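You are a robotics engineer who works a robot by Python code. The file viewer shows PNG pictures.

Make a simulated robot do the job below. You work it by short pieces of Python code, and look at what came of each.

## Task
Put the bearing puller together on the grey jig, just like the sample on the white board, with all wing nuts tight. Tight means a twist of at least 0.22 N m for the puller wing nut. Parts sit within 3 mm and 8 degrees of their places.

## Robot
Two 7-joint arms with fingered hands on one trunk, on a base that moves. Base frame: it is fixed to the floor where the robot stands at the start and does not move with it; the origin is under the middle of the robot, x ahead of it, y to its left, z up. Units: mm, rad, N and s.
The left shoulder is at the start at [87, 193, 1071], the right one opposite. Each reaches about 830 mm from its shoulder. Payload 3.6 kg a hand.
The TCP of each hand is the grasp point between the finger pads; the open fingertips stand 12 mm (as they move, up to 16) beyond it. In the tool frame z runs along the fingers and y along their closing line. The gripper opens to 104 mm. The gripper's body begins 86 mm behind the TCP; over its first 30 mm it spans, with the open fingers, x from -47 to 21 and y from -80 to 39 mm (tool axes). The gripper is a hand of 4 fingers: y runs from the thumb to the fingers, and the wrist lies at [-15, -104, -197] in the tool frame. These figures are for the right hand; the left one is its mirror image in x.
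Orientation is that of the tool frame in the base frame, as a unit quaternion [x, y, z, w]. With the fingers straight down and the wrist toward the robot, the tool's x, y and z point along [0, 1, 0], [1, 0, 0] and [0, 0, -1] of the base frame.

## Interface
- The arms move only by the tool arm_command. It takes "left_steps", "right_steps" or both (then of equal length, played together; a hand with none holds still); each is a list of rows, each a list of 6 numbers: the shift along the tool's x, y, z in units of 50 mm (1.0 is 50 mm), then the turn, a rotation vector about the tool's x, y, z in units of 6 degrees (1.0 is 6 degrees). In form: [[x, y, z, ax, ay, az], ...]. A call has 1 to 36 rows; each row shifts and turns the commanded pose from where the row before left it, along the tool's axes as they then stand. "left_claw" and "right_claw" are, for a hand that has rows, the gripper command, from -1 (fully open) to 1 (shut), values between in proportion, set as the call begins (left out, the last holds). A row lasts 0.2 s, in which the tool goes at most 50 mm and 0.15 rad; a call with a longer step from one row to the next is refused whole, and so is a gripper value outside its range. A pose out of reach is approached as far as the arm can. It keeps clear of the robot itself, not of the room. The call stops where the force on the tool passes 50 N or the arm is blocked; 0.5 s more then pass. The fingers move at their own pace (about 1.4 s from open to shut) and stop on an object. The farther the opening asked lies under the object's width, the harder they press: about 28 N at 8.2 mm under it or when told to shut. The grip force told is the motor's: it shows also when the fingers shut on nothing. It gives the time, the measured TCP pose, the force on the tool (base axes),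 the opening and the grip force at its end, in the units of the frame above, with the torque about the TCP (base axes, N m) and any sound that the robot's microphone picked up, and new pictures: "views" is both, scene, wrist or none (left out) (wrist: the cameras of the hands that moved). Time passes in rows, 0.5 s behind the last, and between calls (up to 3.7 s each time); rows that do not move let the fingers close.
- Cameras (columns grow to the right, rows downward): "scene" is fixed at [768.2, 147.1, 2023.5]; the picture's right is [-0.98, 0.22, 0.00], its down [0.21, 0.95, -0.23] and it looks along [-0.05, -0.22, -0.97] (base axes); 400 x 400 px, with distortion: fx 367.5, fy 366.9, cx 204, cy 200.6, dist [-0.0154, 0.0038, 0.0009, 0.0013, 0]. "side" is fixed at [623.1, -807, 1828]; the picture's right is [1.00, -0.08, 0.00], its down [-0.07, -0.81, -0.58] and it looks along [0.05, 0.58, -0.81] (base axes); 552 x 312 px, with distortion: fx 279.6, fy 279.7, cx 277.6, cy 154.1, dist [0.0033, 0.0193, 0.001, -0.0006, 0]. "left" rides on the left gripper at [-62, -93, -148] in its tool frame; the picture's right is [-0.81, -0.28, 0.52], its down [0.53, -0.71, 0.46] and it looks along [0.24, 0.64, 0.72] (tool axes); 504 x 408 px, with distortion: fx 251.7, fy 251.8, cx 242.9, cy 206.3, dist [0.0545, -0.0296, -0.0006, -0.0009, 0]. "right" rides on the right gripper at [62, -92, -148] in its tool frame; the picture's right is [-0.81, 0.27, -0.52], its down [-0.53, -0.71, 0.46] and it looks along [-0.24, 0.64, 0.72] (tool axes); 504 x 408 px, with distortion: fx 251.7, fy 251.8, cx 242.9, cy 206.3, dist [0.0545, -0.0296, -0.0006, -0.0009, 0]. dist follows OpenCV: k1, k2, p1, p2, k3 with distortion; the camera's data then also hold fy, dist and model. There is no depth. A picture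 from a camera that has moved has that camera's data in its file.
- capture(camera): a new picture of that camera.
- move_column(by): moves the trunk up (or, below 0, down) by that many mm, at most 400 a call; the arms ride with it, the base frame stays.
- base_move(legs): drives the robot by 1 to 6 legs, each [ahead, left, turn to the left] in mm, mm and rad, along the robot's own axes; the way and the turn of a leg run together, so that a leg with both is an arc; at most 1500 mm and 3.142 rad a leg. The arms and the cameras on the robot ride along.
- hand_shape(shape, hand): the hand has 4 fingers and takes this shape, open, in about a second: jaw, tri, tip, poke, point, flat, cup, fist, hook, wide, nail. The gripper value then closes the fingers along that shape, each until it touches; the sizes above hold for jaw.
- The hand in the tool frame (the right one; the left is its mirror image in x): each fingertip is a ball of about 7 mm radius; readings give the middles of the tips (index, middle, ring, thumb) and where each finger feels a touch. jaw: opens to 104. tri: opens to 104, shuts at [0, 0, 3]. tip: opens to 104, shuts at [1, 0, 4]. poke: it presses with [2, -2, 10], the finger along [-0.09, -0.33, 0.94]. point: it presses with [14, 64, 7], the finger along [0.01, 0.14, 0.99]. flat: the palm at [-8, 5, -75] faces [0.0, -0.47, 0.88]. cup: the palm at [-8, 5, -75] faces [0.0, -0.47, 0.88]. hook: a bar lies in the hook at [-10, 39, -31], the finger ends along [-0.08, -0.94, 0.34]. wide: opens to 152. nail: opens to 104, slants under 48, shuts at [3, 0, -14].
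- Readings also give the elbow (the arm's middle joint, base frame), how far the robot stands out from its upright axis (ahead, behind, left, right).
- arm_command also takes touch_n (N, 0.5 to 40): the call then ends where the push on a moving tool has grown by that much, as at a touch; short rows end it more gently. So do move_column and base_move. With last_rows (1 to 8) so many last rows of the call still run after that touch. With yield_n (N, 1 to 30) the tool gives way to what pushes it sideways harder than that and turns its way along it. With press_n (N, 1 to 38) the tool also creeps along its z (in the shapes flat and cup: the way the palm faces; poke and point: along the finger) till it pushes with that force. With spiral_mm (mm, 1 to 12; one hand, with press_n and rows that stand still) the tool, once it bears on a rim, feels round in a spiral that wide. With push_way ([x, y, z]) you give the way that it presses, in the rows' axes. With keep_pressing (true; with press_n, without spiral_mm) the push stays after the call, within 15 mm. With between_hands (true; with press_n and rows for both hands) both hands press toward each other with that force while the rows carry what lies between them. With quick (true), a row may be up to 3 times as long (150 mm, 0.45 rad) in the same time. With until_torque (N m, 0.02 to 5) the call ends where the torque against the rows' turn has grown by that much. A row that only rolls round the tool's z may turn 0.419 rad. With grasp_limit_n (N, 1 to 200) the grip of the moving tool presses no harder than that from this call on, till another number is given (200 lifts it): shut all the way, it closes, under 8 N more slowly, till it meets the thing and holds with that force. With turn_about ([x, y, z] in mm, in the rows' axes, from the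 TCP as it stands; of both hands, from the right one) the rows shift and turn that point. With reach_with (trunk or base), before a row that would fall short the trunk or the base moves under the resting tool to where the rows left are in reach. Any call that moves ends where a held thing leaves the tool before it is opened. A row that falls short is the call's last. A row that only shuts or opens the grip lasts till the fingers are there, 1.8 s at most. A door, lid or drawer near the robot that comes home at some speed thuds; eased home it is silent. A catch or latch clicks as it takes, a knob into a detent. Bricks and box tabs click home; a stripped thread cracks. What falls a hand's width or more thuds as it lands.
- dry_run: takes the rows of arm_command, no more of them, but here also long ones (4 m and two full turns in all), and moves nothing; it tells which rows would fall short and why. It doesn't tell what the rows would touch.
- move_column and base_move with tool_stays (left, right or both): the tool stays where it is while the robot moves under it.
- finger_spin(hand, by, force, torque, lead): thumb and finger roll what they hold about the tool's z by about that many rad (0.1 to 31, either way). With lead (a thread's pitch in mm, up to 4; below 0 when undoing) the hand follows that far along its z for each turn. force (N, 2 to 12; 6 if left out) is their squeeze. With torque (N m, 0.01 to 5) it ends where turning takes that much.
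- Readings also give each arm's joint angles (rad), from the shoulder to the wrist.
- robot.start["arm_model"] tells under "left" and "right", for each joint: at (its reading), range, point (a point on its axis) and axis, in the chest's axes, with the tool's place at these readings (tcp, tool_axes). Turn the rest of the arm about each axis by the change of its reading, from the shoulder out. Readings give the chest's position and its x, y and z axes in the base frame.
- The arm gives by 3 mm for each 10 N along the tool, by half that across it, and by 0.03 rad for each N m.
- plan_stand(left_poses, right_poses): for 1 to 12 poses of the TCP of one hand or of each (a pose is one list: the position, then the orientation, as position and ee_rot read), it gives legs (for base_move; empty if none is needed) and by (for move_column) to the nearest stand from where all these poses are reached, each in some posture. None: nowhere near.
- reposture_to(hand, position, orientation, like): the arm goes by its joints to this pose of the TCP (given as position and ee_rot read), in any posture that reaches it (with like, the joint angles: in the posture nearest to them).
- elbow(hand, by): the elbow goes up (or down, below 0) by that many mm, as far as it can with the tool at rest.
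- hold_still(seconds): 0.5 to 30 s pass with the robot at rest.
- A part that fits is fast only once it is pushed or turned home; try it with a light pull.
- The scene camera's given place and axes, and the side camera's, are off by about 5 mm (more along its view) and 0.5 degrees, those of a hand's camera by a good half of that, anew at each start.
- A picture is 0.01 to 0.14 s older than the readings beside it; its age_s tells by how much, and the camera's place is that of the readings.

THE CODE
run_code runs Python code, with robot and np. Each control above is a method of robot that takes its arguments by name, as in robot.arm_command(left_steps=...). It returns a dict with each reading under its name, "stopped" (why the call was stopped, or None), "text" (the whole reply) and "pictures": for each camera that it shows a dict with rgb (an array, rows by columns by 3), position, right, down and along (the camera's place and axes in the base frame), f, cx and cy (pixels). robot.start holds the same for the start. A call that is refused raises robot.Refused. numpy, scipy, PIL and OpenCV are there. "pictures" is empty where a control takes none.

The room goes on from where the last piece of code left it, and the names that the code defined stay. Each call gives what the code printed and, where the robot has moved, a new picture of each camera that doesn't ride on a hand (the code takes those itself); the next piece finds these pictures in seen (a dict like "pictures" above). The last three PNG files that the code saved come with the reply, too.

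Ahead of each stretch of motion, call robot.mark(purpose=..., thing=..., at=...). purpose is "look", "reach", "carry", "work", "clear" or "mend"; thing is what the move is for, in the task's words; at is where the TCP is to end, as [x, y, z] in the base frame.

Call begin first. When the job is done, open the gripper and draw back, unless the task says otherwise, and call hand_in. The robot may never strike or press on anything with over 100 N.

Request:
begin()

```text
The code runs in /workdir/runs/start0.
t: 0.0
left_position: [512.4, 167.3, 1118.7]
left_ee_rot: [0.707, 0.707, 0.0, 0.001]
left_force: [0.5, 0.0, -0.6]
left_ft_torque: [-0.04, 0.01, -0.03]
left_opening: 103.5
left_finger_force: 0.1
left_shape: jaw
left_fingertips: [[-5.6, 57.8, 2.2], [11.2, 58.8, 3.5], [28.8, 59.5, 0.5], [0.2, -59.0, 1.5]]
left_joint angles: [2.278, 0.709, -0.84, 1.868, 1.262, -2.011, 0.941]
left_elbow: [337.9, 379.3, 1118.2]
right_position: [406.1, -213.2, 1176.0]
right_ee_rot: [0.707, 0.707, -0.001, -0.001]
right_force: [-0.4, -0.5, 0.6]
right_ft_torque: [-0.01, -0.03, 0.0]
right_opening: 103.7
right_finger_force: 0.1
right_shape: jaw
right_fingertips: [[5.4, 58.2, 3.2], [-11.2, 58.9, 4.1], [-28.1, 58.5, 0.5], [-0.2, -59.5, 2.1]]
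right_joint angles: [0.653, 2.286, 0.7, 2.002, 2.096, -1.319, 0.806]
right_elbow: [97.5, -416.9, 1292.5]
trunk travel left (down, up): [-300.0, 236.0]
robot x, y, heading: [1.7, 0.9, -0.001]
stands out: [588.0, 284.0, 457.0, 494.0]
chest position: [69.2, 1.1, 1082.3]
chest axes: [[0.8266, 0.0, -0.5628], [0.0, 1.0, 0.0], [0.5628, 0.0, 0.8266]]
at 0 s; pictures: scene, side
```

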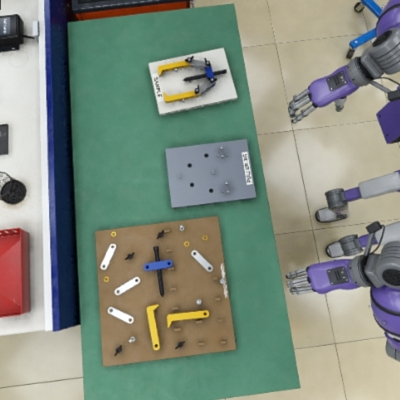

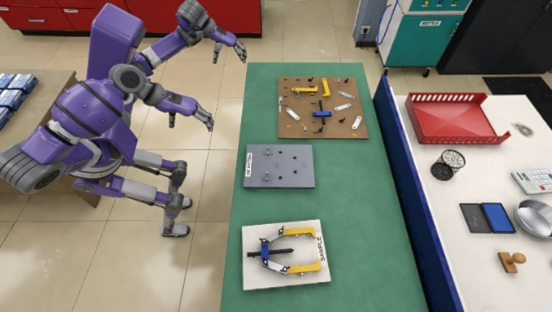

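```python
import numpy as np, cv2
from PIL import Image
print(robot.start.keys())
for k,v in robot.start['pictures'].items():
    print(k,{a:(b if a!='rgb' else b.shape) for a,b in v.items()})
print(robot.start['arm_model'])
def crop(p,box,s,name):
    im=Image.fromarray(p['rgb'] if isinstance(p,dict) else p).crop(box)
    im=im.resize((int(im.width*s),int(im.height*s)),Image.BICUBIC); im.save(name)
P=robot.start['pictures']
crop(P['scene'],(85,205,250,375),6,'a.png')
crop(P['scene'],(135,35,270,215),6,'b.png')
crop(P['side'],(225,60,385,300),5,'c.png')
```

```text
dict_keys(['stopped', 'text', 't', 'left_position', 'left_ee_rot', 'left_force', 'left_ft_torque', 'left_opening', 'left_finger_force', 'left_shape', 'left_fingertips', 'left_joint angles', 'left_elbow', 'right_position', 'right_ee_rot', 'right_force', 'right_ft_torque', 'right_opening', 'right_finger_force', 'right_shape', 'right_fingertips', 'right_joint angles', 'right_elbow', 'trunk travel left (down, up)', 'robot x, y, heading', 'stands out', 'chest position', 'chest axes', 'pictures', 'arm_model'])
scene {'position': array([ 768.2,  147.1, 2023.5]), 'right': array([-0.9761,  0.2171,  0.    ]), 'down': array([ 0.2114,  0.9507, -0.2269]), 'along': array([-0.0493, -0.2215, -0.9739]), 'f': 367.5, 'cx': 204.0, 'cy': 200.6, 'fy': 366.9, 'dist': array([-0.0154,  0.0038,  0.0009,  0.0013,  0.    ]), 'model': 'radial', 'age_s': 0.035, 'rgb': (400, 400, 3)}
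right {'position': array([ 314.5, -151.4, 1325. ]), 'right': array([ 0.2751, -0.8098,  0.5182]), 'down': array([-0.7121, -0.5337, -0.4561]), 'along': array([ 0.6459, -0.2436, -0.7235]), 'f': 251.7, 'cx': 242.9, 'cy': 206.3, 'fy': 251.8, 'dist': array([ 0.0545, -0.0296, -0.0006, -0.0009,  0.    ]), 'model': 'radial', 'age_s': 0.026, 'rgb': (408, 504, 3)}
left {'position': array([ 419.9,  105.2, 1268.7]), 'right': array([-0.2751, -0.8101, -0.5178]), 'down': array([-0.7133,  0.5331, -0.4549]), 'along': array([ 0.6446,  0.2443, -0.7244]), 'f': 251.7, 'cx': 242.9, 'cy': 206.3, 'fy': 251.8, 'dist': array([ 0.0545, -0.0296, -0.0006, -0.0009,  0.    ]), 'model': 'radial', 'age_s': 0.026, 'rgb': (408, 504, 3)}
side {'position': array([ 623.1, -807. , 1828. ]), 'right': array([ 0.9964, -0.0844,  0.    ]), 'down': array([-0.0687, -0.8114, -0.5804]), 'along': array([ 0.049 ,  0.5783, -0.8143]), 'f': 279.6, 'cx': 277.6, 'cy': 154.1, 'fy': 279.7, 'dist': array([ 0.0033,  0.0193,  0.001 , -0.0006,  0.    ]), 'model': 'radial', 'age_s': 0.029, 'rgb': (312, 552, 3)}
{'left': {'at': [2.27783, 0.70913, -0.83985, 1.86803, 1.26152, -2.0101, 0.94021], 'range': [[-1.15192, 2.96706], [-0.40143, 2.56563], [-2.56563, 2.56563], [0.03491, 2.51327], [-2.86234, 2.86234], [-2.00713, 2.00713], [-3.00197, 3.00197]], 'point': [[20.0, 124.6, 0.0], [20.0, 192.6, 0.0], [74.0, 253.6, 46.1], [198.1, 379.3, 177.8], [192.4, 325.2, 257.7], [147.1, 182.1, 383.5], [199.2, 182.1, 365.8]], 'axis': [[0.0, -1.0, 0.0], [-0.6496, 0.0, 0.7603], [-0.5771, -0.6511, -0.493], [0.8141, -0.5066, -0.2838], [0.2311, 0.731, -0.642], [-0.2596, -0.5896, -0.7648], [-0.9469, 0.0, 0.3215]], 'slides': [False, False, False, False, False, False, False], 'tcp': [344.5, 167.1, 279.2], 'tool_axes': [[0.0, 1.0, 0.0], [0.8266, 0.0, 0.5628], [0.5628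, 0.0, -0.8266]]}, 'right': {'at': [0.6531, 2.28638, 0.70005, 2.00207, 2.09631, -1.31982, 0.80582], 'range': [[-1.15192, 2.96706], [-0.40143, 2.56563], [-2.56563, 2.56563], [0.03491, 2.51327], [-2.86234, 2.86234], [-2.00713, 2.00713], [-3.00197, 3.00197]], 'point': [[20.0, -124.6, 0.0], [20.0, -192.6, 0.0], [-17.3, -263.3, 48.8], [-95.3, -415.7, 187.4], [-60.6, -366.1, 262.7], [27.6, -229.1, 371.4], [79.7, -229.1, 353.8]], 'axis': [[0.0, -1.0, 0.0], [-0.7942, 0.0, -0.6076], [-0.3986, -0.7547, 0.5211], [-0.8624, 0.5018, 0.0669], [0.45, 0.6995, 0.5551], [0.2322, -0.6919, 0.6836], [0.947, 0.0006, -0.3212]], 'slides': [False, False, False, False, False, False, False], 'tcp': [224.9, -214.0, 267.2], 'tool_axes': [[-0.0008, 1.0, -0.0005], [0.8264, 0.001, 0.563], [0.563, 0.0, -0.8264]]}}
at 0 s; pictures: a.png, b.png, c.png
```

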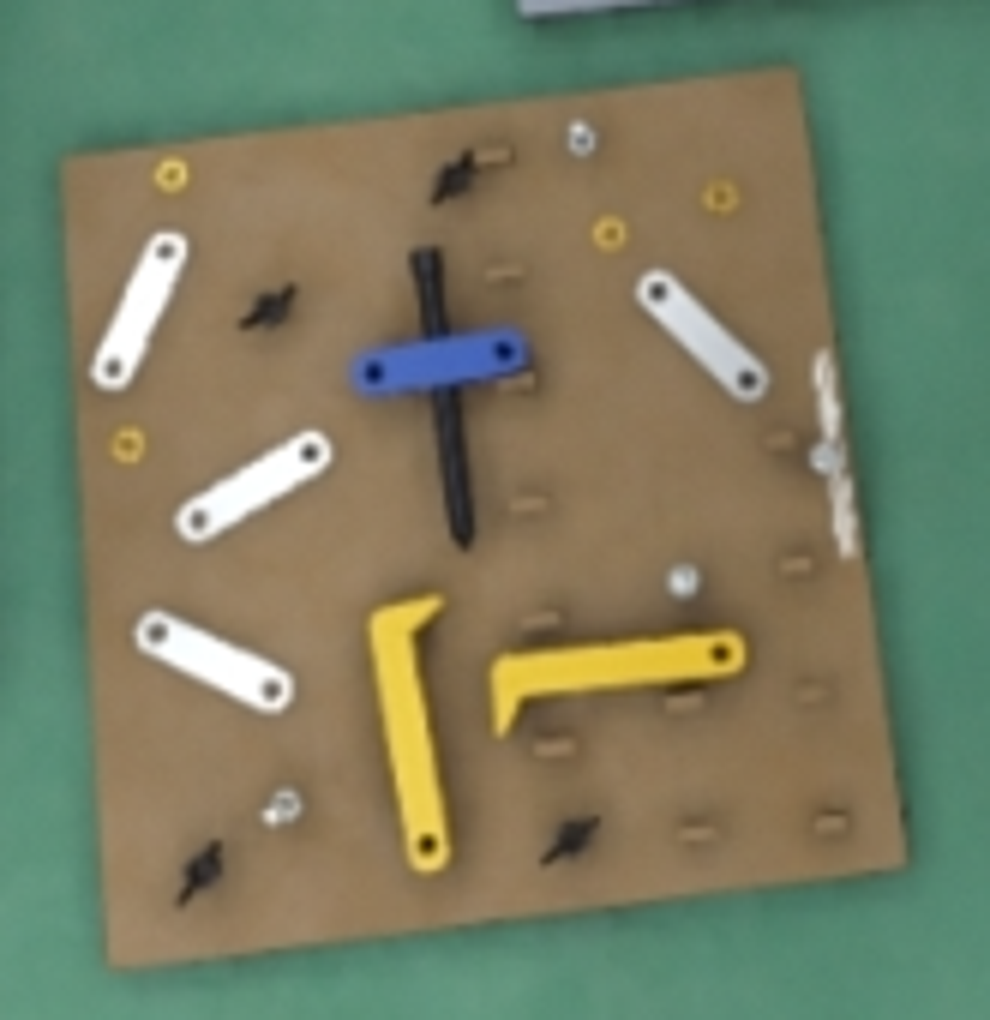

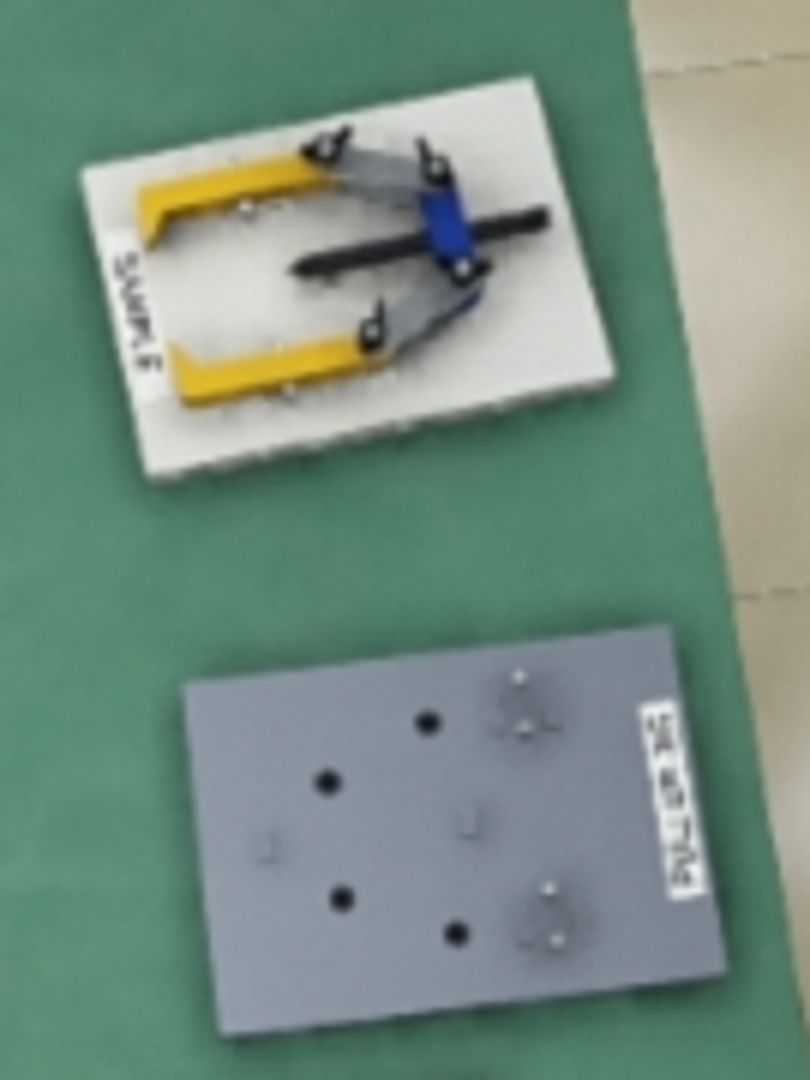

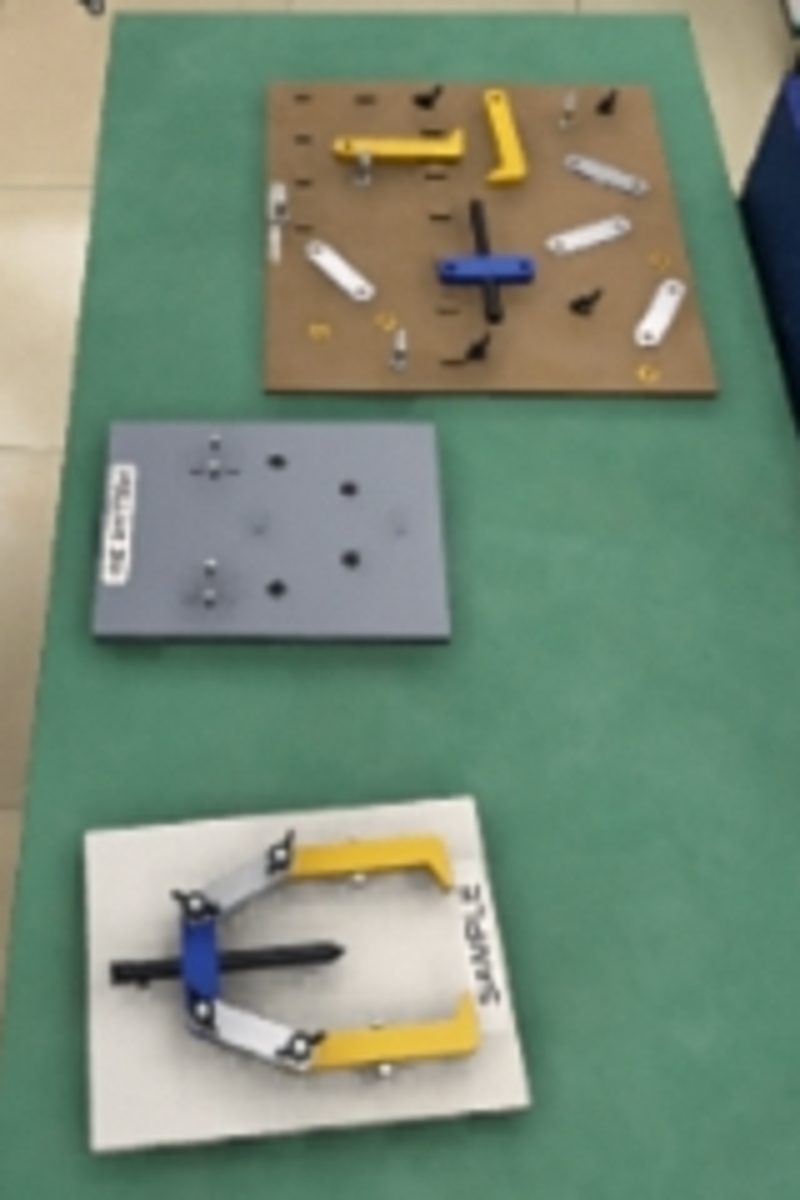

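```python
crop(P['left'],(0,0,504,408),2.4,'a.png')
crop(P['right'],(0,0,504,408),2.4,'b.png')
r=robot.capture(camera='scene'); print(r.keys()); print(r['text'])
```

```text
dict_keys(['stopped', 'text', 'taken', 'pictures'])
taken
at 0 s; pictures: a.png, b.png
```

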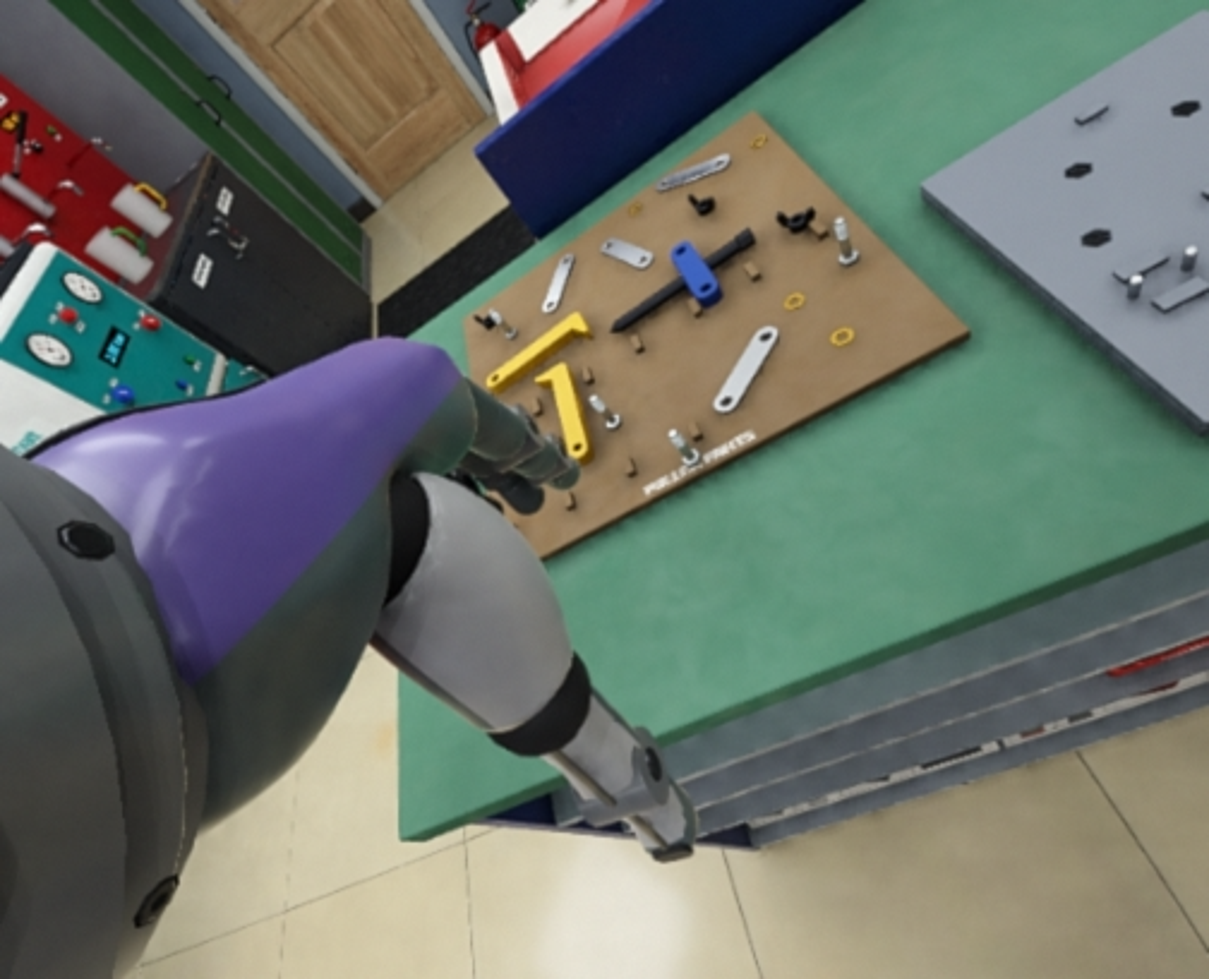

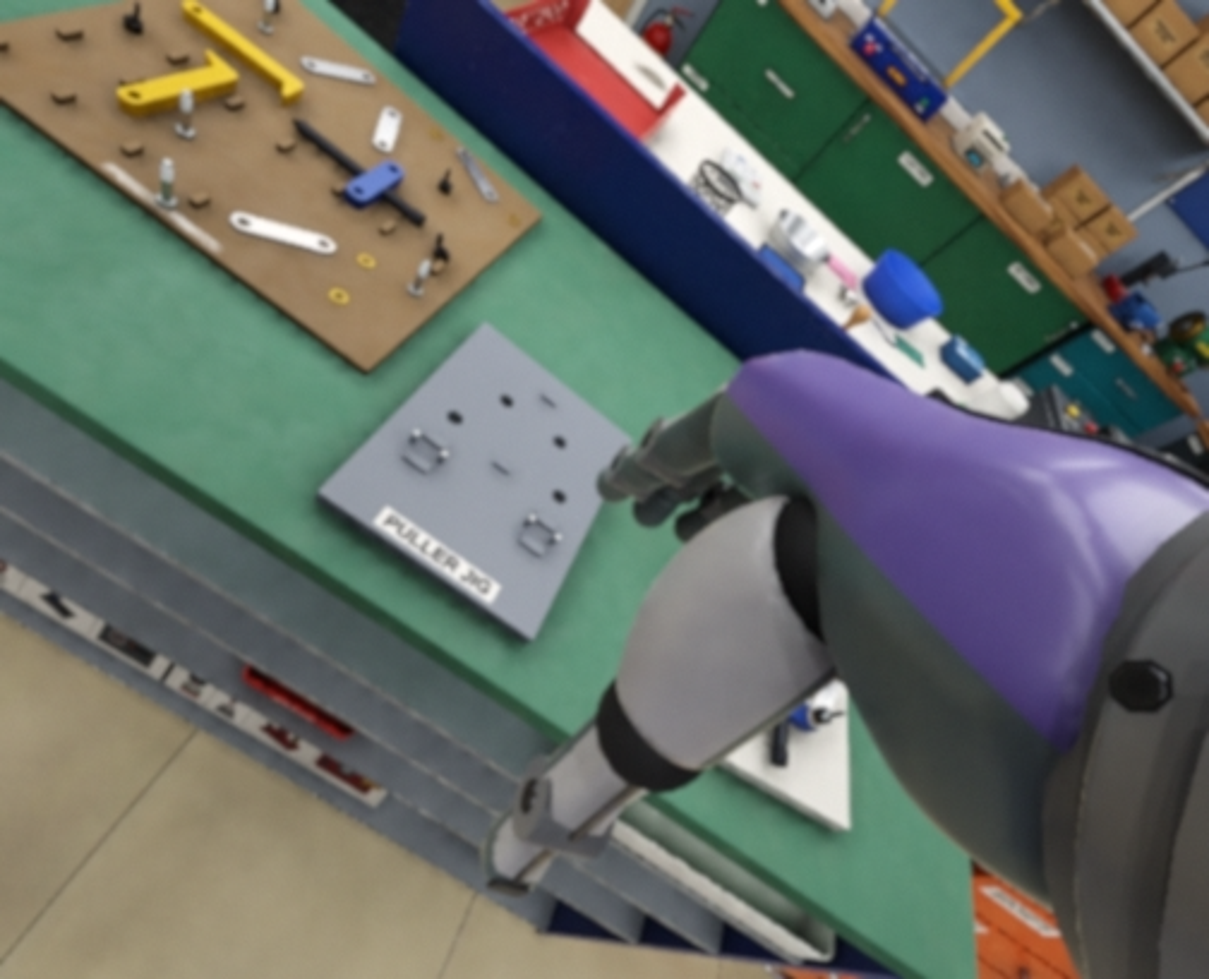

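```python
def cap(cam,n=1):
    ims=[]
    for i in range(n):
        p=robot.capture(camera=cam)['pictures'][cam]; ims.append(p['rgb'].astype(float))
    p=dict(p); p['f32']=np.mean(ims,0); p['rgb']=np.clip(p['f32']+0.5,0,255).astype(np.uint8); p['sd']=np.std(ims,0).mean()
    return p
S0={c:cap(c,12) for c in ['scene','side','left','right']}
print({c:S0[c]['sd'] for c in S0})
def Kmat(p): return np.array([[p['f'],0,p['cx']],[0,p['fy'],p['cy']],[0,0,1.]])
def Rmat(p):
    R=np.array([p['right'],p['down'],p['along']],float); U,_,V=np.linalg.svd(R); return U@V
def proj(p,X):
    X=np.atleast_2d(np.array(X,float)); Xc=(X-p['position'])@Rmat(p).T
    uv,_=cv2.projectPoints(Xc.reshape(-1,1,3),np.zeros(3),np.zeros(3),Kmat(p),np.array(p['dist'],float))
    return uv.reshape(-1,2)
def ray(p,uv):
    uv=np.array(uv,float).reshape(-1,1,2)
    n=cv2.undistortPointsIter(uv,Kmat(p),np.array(p['dist'],float),None,None,(3,50,1e-9)).reshape(-1,2)
    d=np.c_[n,np.ones(len(n))]@Rmat(p); return d/np.linalg.norm(d,axis=1,keepdims=True)
def onz(p,uv,z):
    d=ray(p,uv); o=np.array(p['position']); t=(z-o[2])/d[:,2]; return o+d*t[:,None]
def tri(obs):
    A=np.zeros((3,3));b=np.zeros(3)
    for p,uv in obs:
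        d=ray(p,uv)[0]; M=np.eye(3)-np.outer(d,d); A+=M; b+=M@p['position']
    X=np.linalg.solve(A,b); return X,[np.round(proj(p,X)[0]-uv,2) for p,uv in obs]
def zoom(p,box,s,name,grid=10,pts=None,sharp=0):
    rgb=p['rgb'] if isinstance(p,dict) else p
    x0,y0,x1,y1=box
    M=np.array([[s,0,-s*x0],[0,s,-s*y0]],float)
    im=cv2.warpAffine(rgb,M,(int((x1-x0)*s),int((y1-y0)*s)),flags=cv2.INTER_CUBIC)
    if sharp:
        bl=cv2.GaussianBlur(im,(0,0),s*1.0); im=cv2.addWeighted(im,1+sharp,bl,-sharp,0)
    im=np.ascontiguousarray(im)
    if grid:
        for x in range(int(np.ceil(x0/grid))*grid,int(x1),grid):
            X=int((x-x0)*s); cv2.line(im,(X,0),(X,8),(255,0,0),1); cv2.putText(im,str(x),(X+2,20),0,0.4,(255,0,0),1)
        for y in range(int(np.ceil(y0/grid))*grid,int(y1),grid):
            Y=int((y-y0)*s); cv2.line(im,(0,Y),(8,Y),(255,0,0),1); cv2.putText(im,str(y),(10,Y+4),0,0.4,(255,0,0),1)
    if pts is not None:
        for u,v in pts: cv2.circle(im,(int(round((u-x0)*s)),int(round((v-y0)*s))),2,(255,0,0),-1)
    Image.fromarray(im).save(name)
zoom(S0['side'],(235,212,340,297),12,'a.png',sharp=0.8)
zoom(S0['scene'],(140,40,245,122),12,'b.png',sharp=0.8)
zoom(S0['left'],(370,0,504,190),6,'c.png',sharp=0.5)
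```

```text
{'scene': np.float64(0.7331033895498406), 'side': np.float64(0.7272989597283407), 'left': np.float64(3.8024043067139672), 'right': np.float64(3.551321505162357)}
at 0 s; pictures: a.png, b.png, c.png
```

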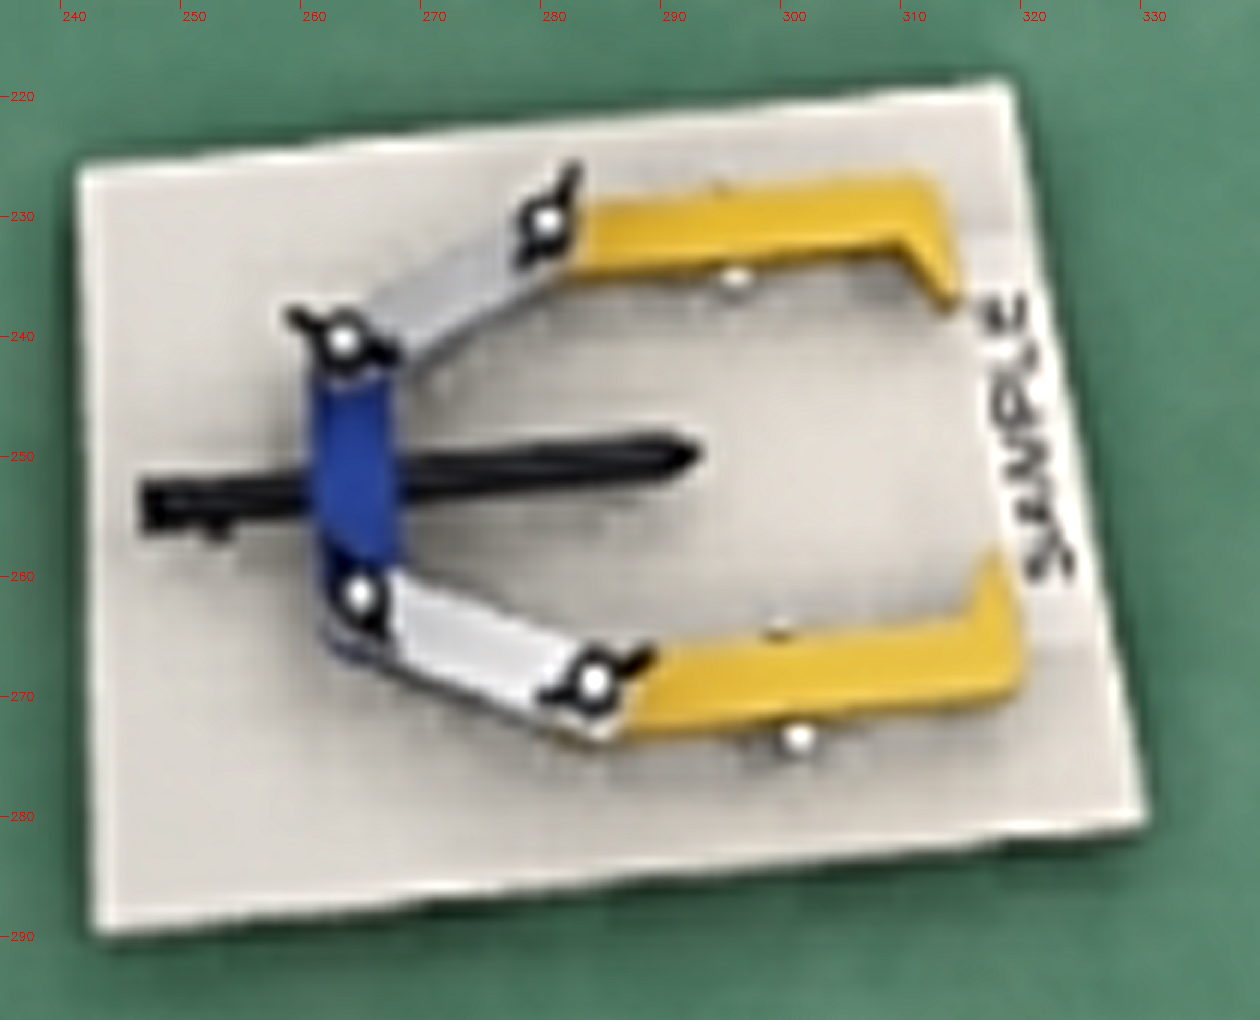

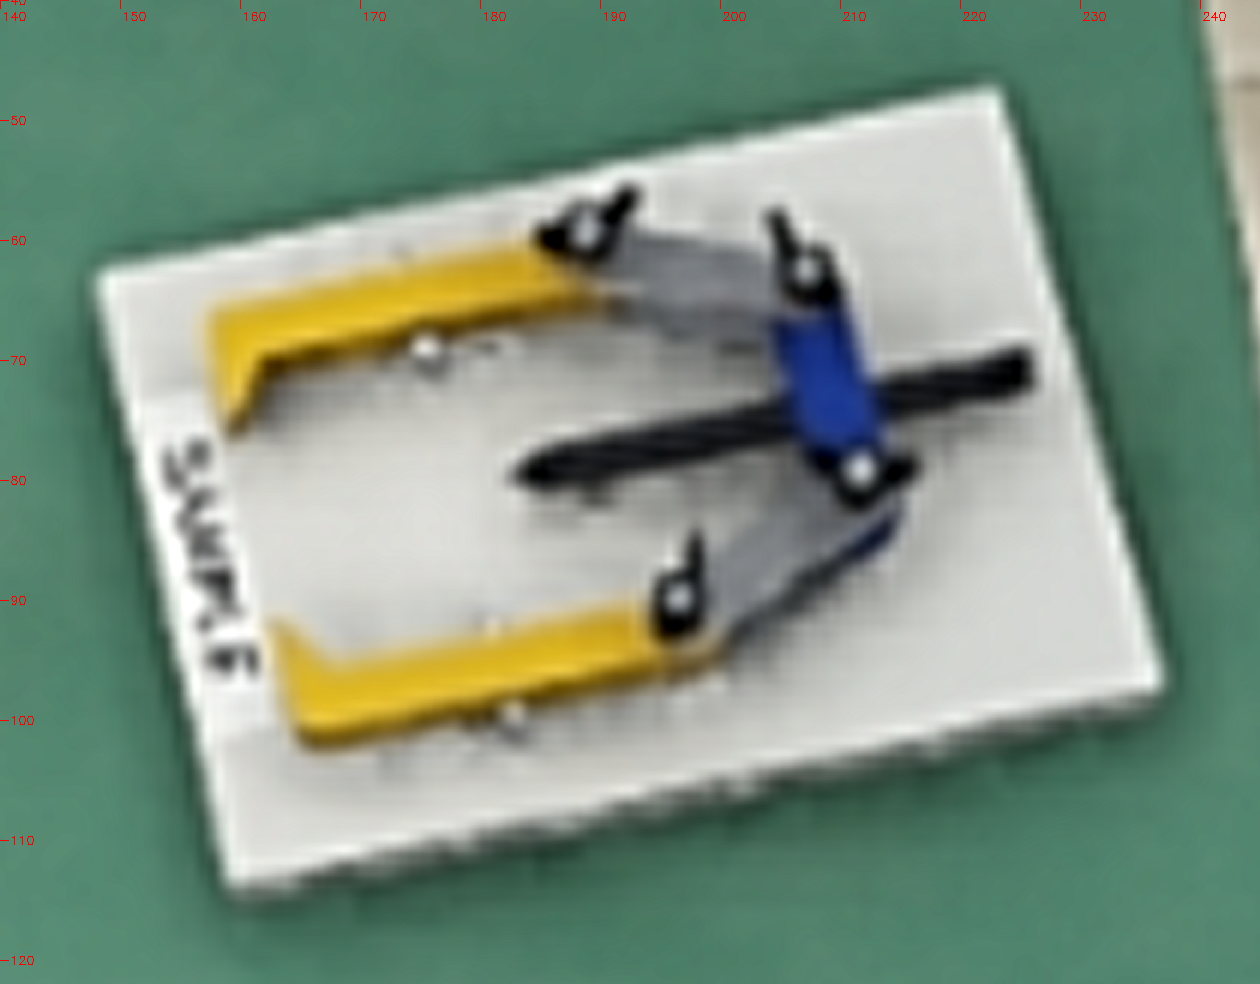

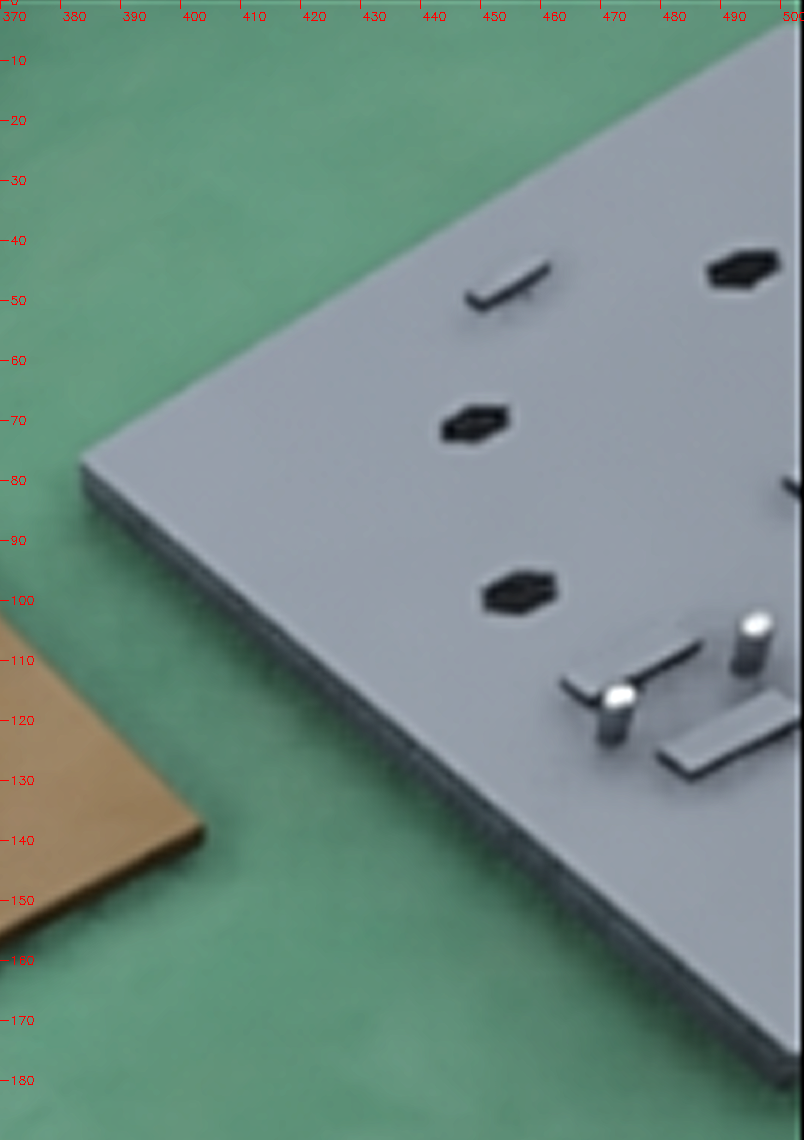

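```python
zoom(S0['left'],(180,40,410,235),5.5,'a.png',sharp=0.5)
zoom(S0['right'],(290,270,370,355),10,'b.png',sharp=0.8)
zoom(S0['right'],(120,125,275,275),7,'c.png',sharp=0.8)
```

```text
at 0 s; pictures: a.png, b.png, c.png
```

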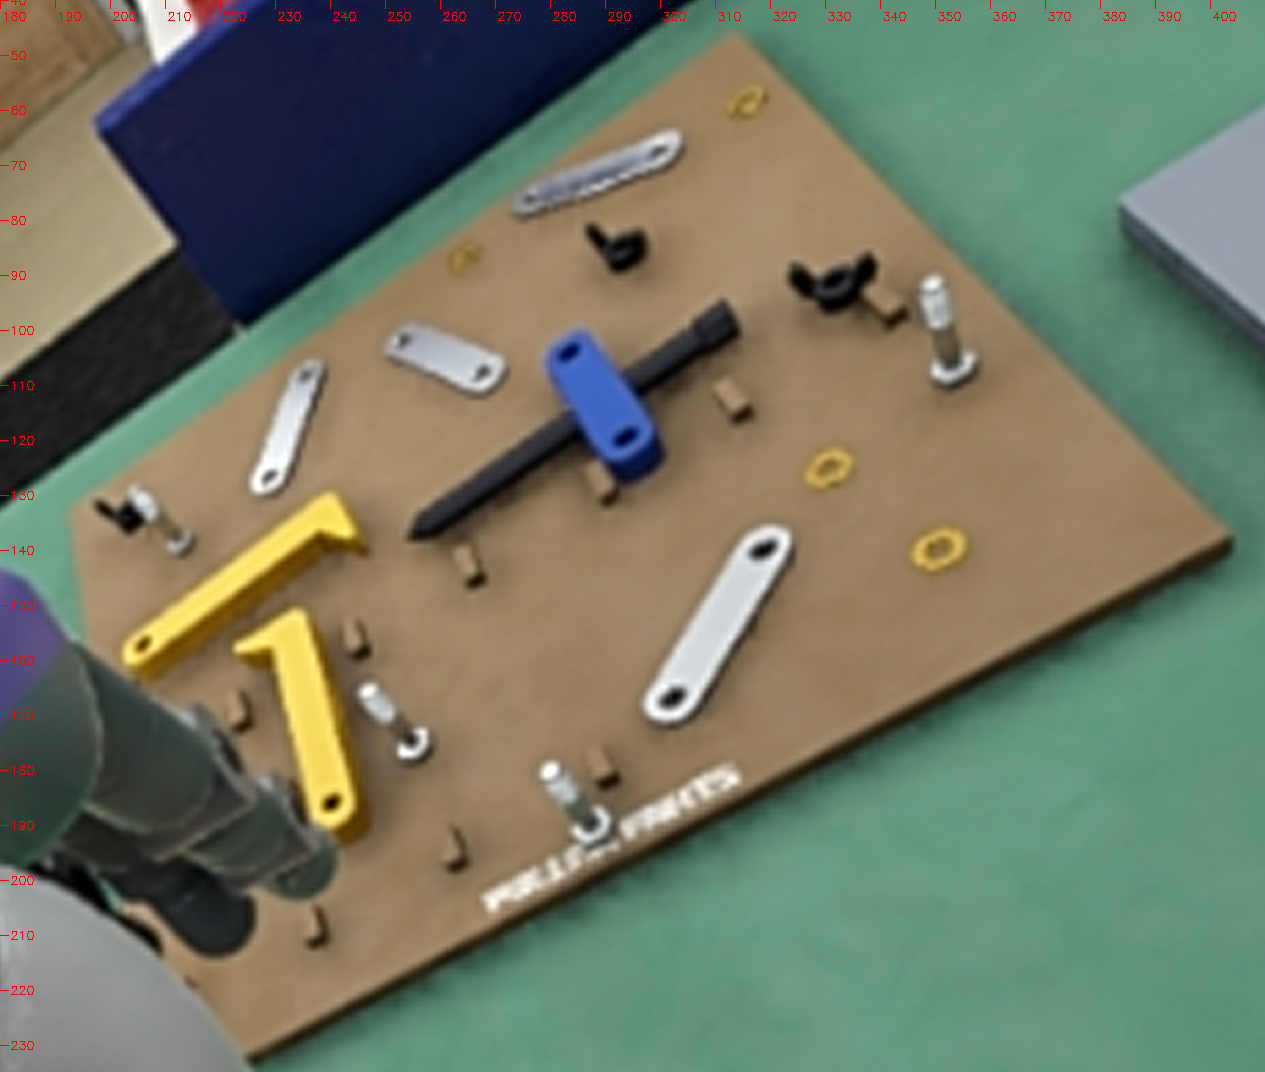

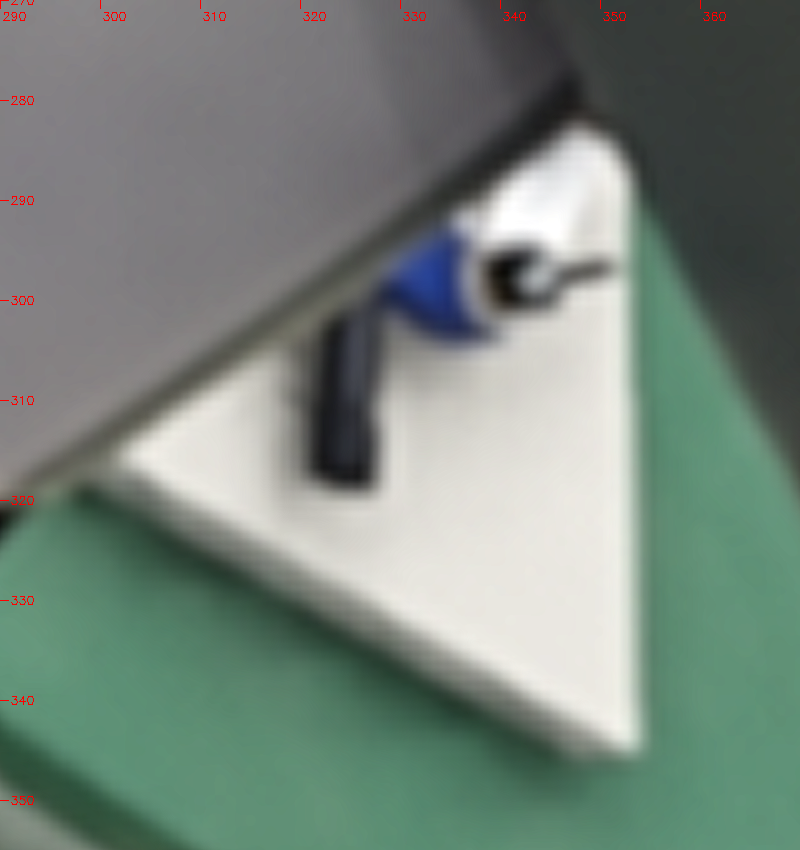

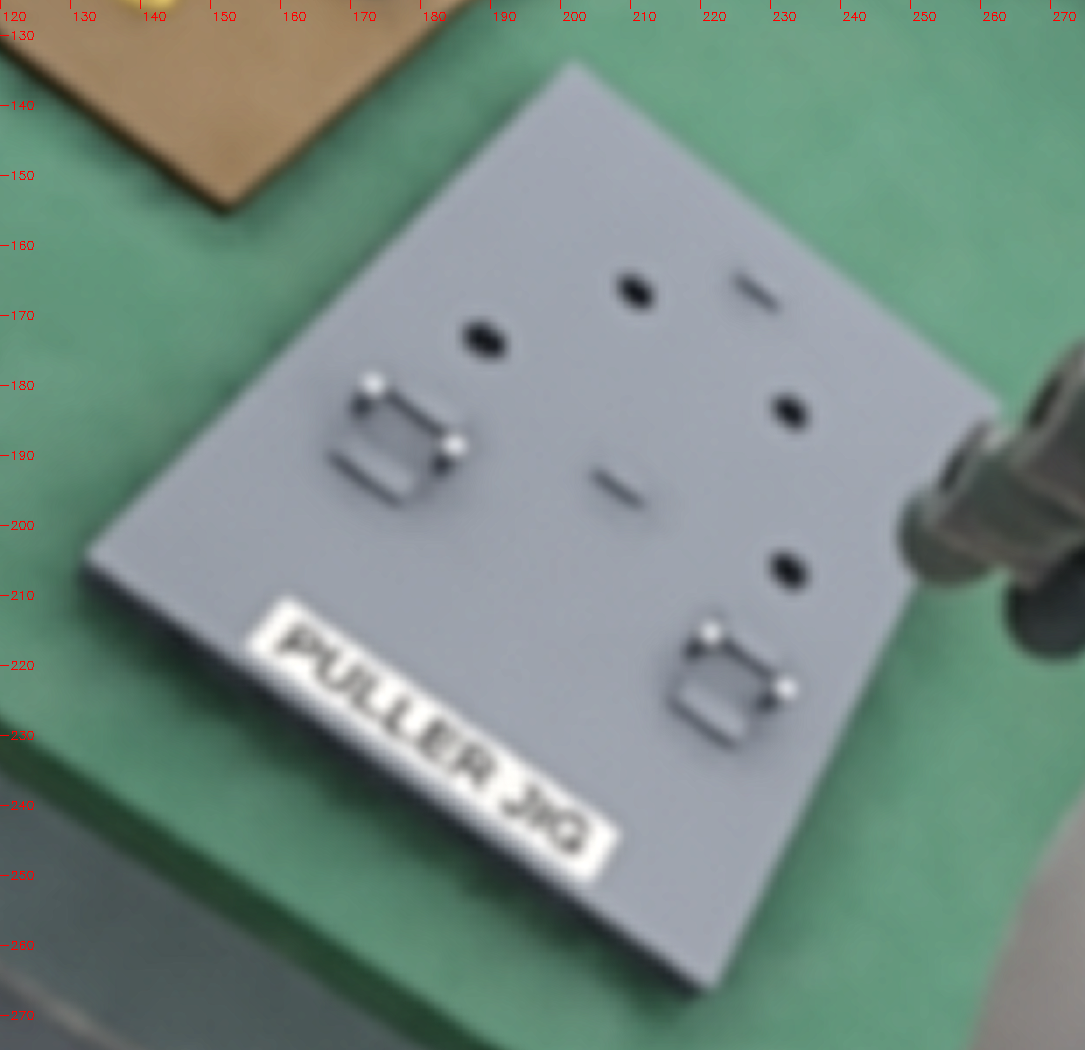

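```python
zoom(S0['scene'],(88,210,245,372),7,'a.png',sharp=0.5)
zoom(S0['side'],(240,70,375,195),9,'b.png',sharp=0.5)
zoom(S0['right'],(0,0,235,165),5.5,'c.png',sharp=0.8)
def blob(p,uv,r=4,dark=True):
    g=p['f32'].mean(2); u,v=uv
    for it in range(4):
        x0,y0=int(round(u)),int(round(v)); R=int(np.ceil(r))+1
        yy,xx=np.mgrid[y0-R:y0+R+1,x0-R:x0+R+1]; pa=g[y0-R:y0+R+1,x0-R:x0+R+1]
        d=np.hypot(xx-u,yy-v); ring=(d>r-1)&(d<=r+0.5); bg=np.median(pa[ring])
        w=(bg-pa) if dark else (pa-bg); w=np.clip(w-0.15*w[d<=r].max(),0,None)*(d<=r)
        u,v=(w*xx).sum()/w.sum(),(w*yy).sum()/w.sum()
    return np.array([u,v])
pk={'Lj':{'scene':(211,190.3),'side':(280,152),'left':(456.5,98.7),'right':(189,173.5)},
    'Lc':{'scene':(191.6,184.5),'side':(294.5,157.4),'left':(449,70.5),'right':(210.7,166.6)},
    'Rc':{'scene':(189.3,165),'side':(294.7,171.5),'left':(493.7,44.8),'right':(232.8,183.8)},
    'Rj':{'scene':(206,155),'side':(280,177.3),'right':(232.5,206.5)}}
OB={}
for k,d in pk.items():
    OB[k]={c:blob(S0[c],uv,r={'scene':5,'side':4,'left':8,'right':6}[c]) for c,uv in d.items()}
    X,e=tri([(S0[c],uv) for c,uv in OB[k].items()]); print(k,X.round(1),e)
```

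```text
Lj [ 687.1 -142.7  902.7] [array([-1.49, -1.71]), array([-0.41,  0.64]), array([2.86, 0.46]), array([-3.62, -3.29])]
Lc [ 741.8 -174.7  902.6] [array([-1.46, -1.76]), array([-0.54,  0.67]), array([2.5 , 0.12]), array([-3.33, -3.06])]
Rc [ 735.7 -239.8  902.2] [array([-1.46, -1.73]), array([-0.55,  0.5 ]), array([ 3.28, -0.16]), array([-3.28, -2.73])]
Rj [ 674.5 -261.9  902.6] [array([-1.04, -2.15]), array([-0.86,  0.61]), array([-3.24, -2.34])]
at 0 s; pictures: a.png, b.png, c.png
```

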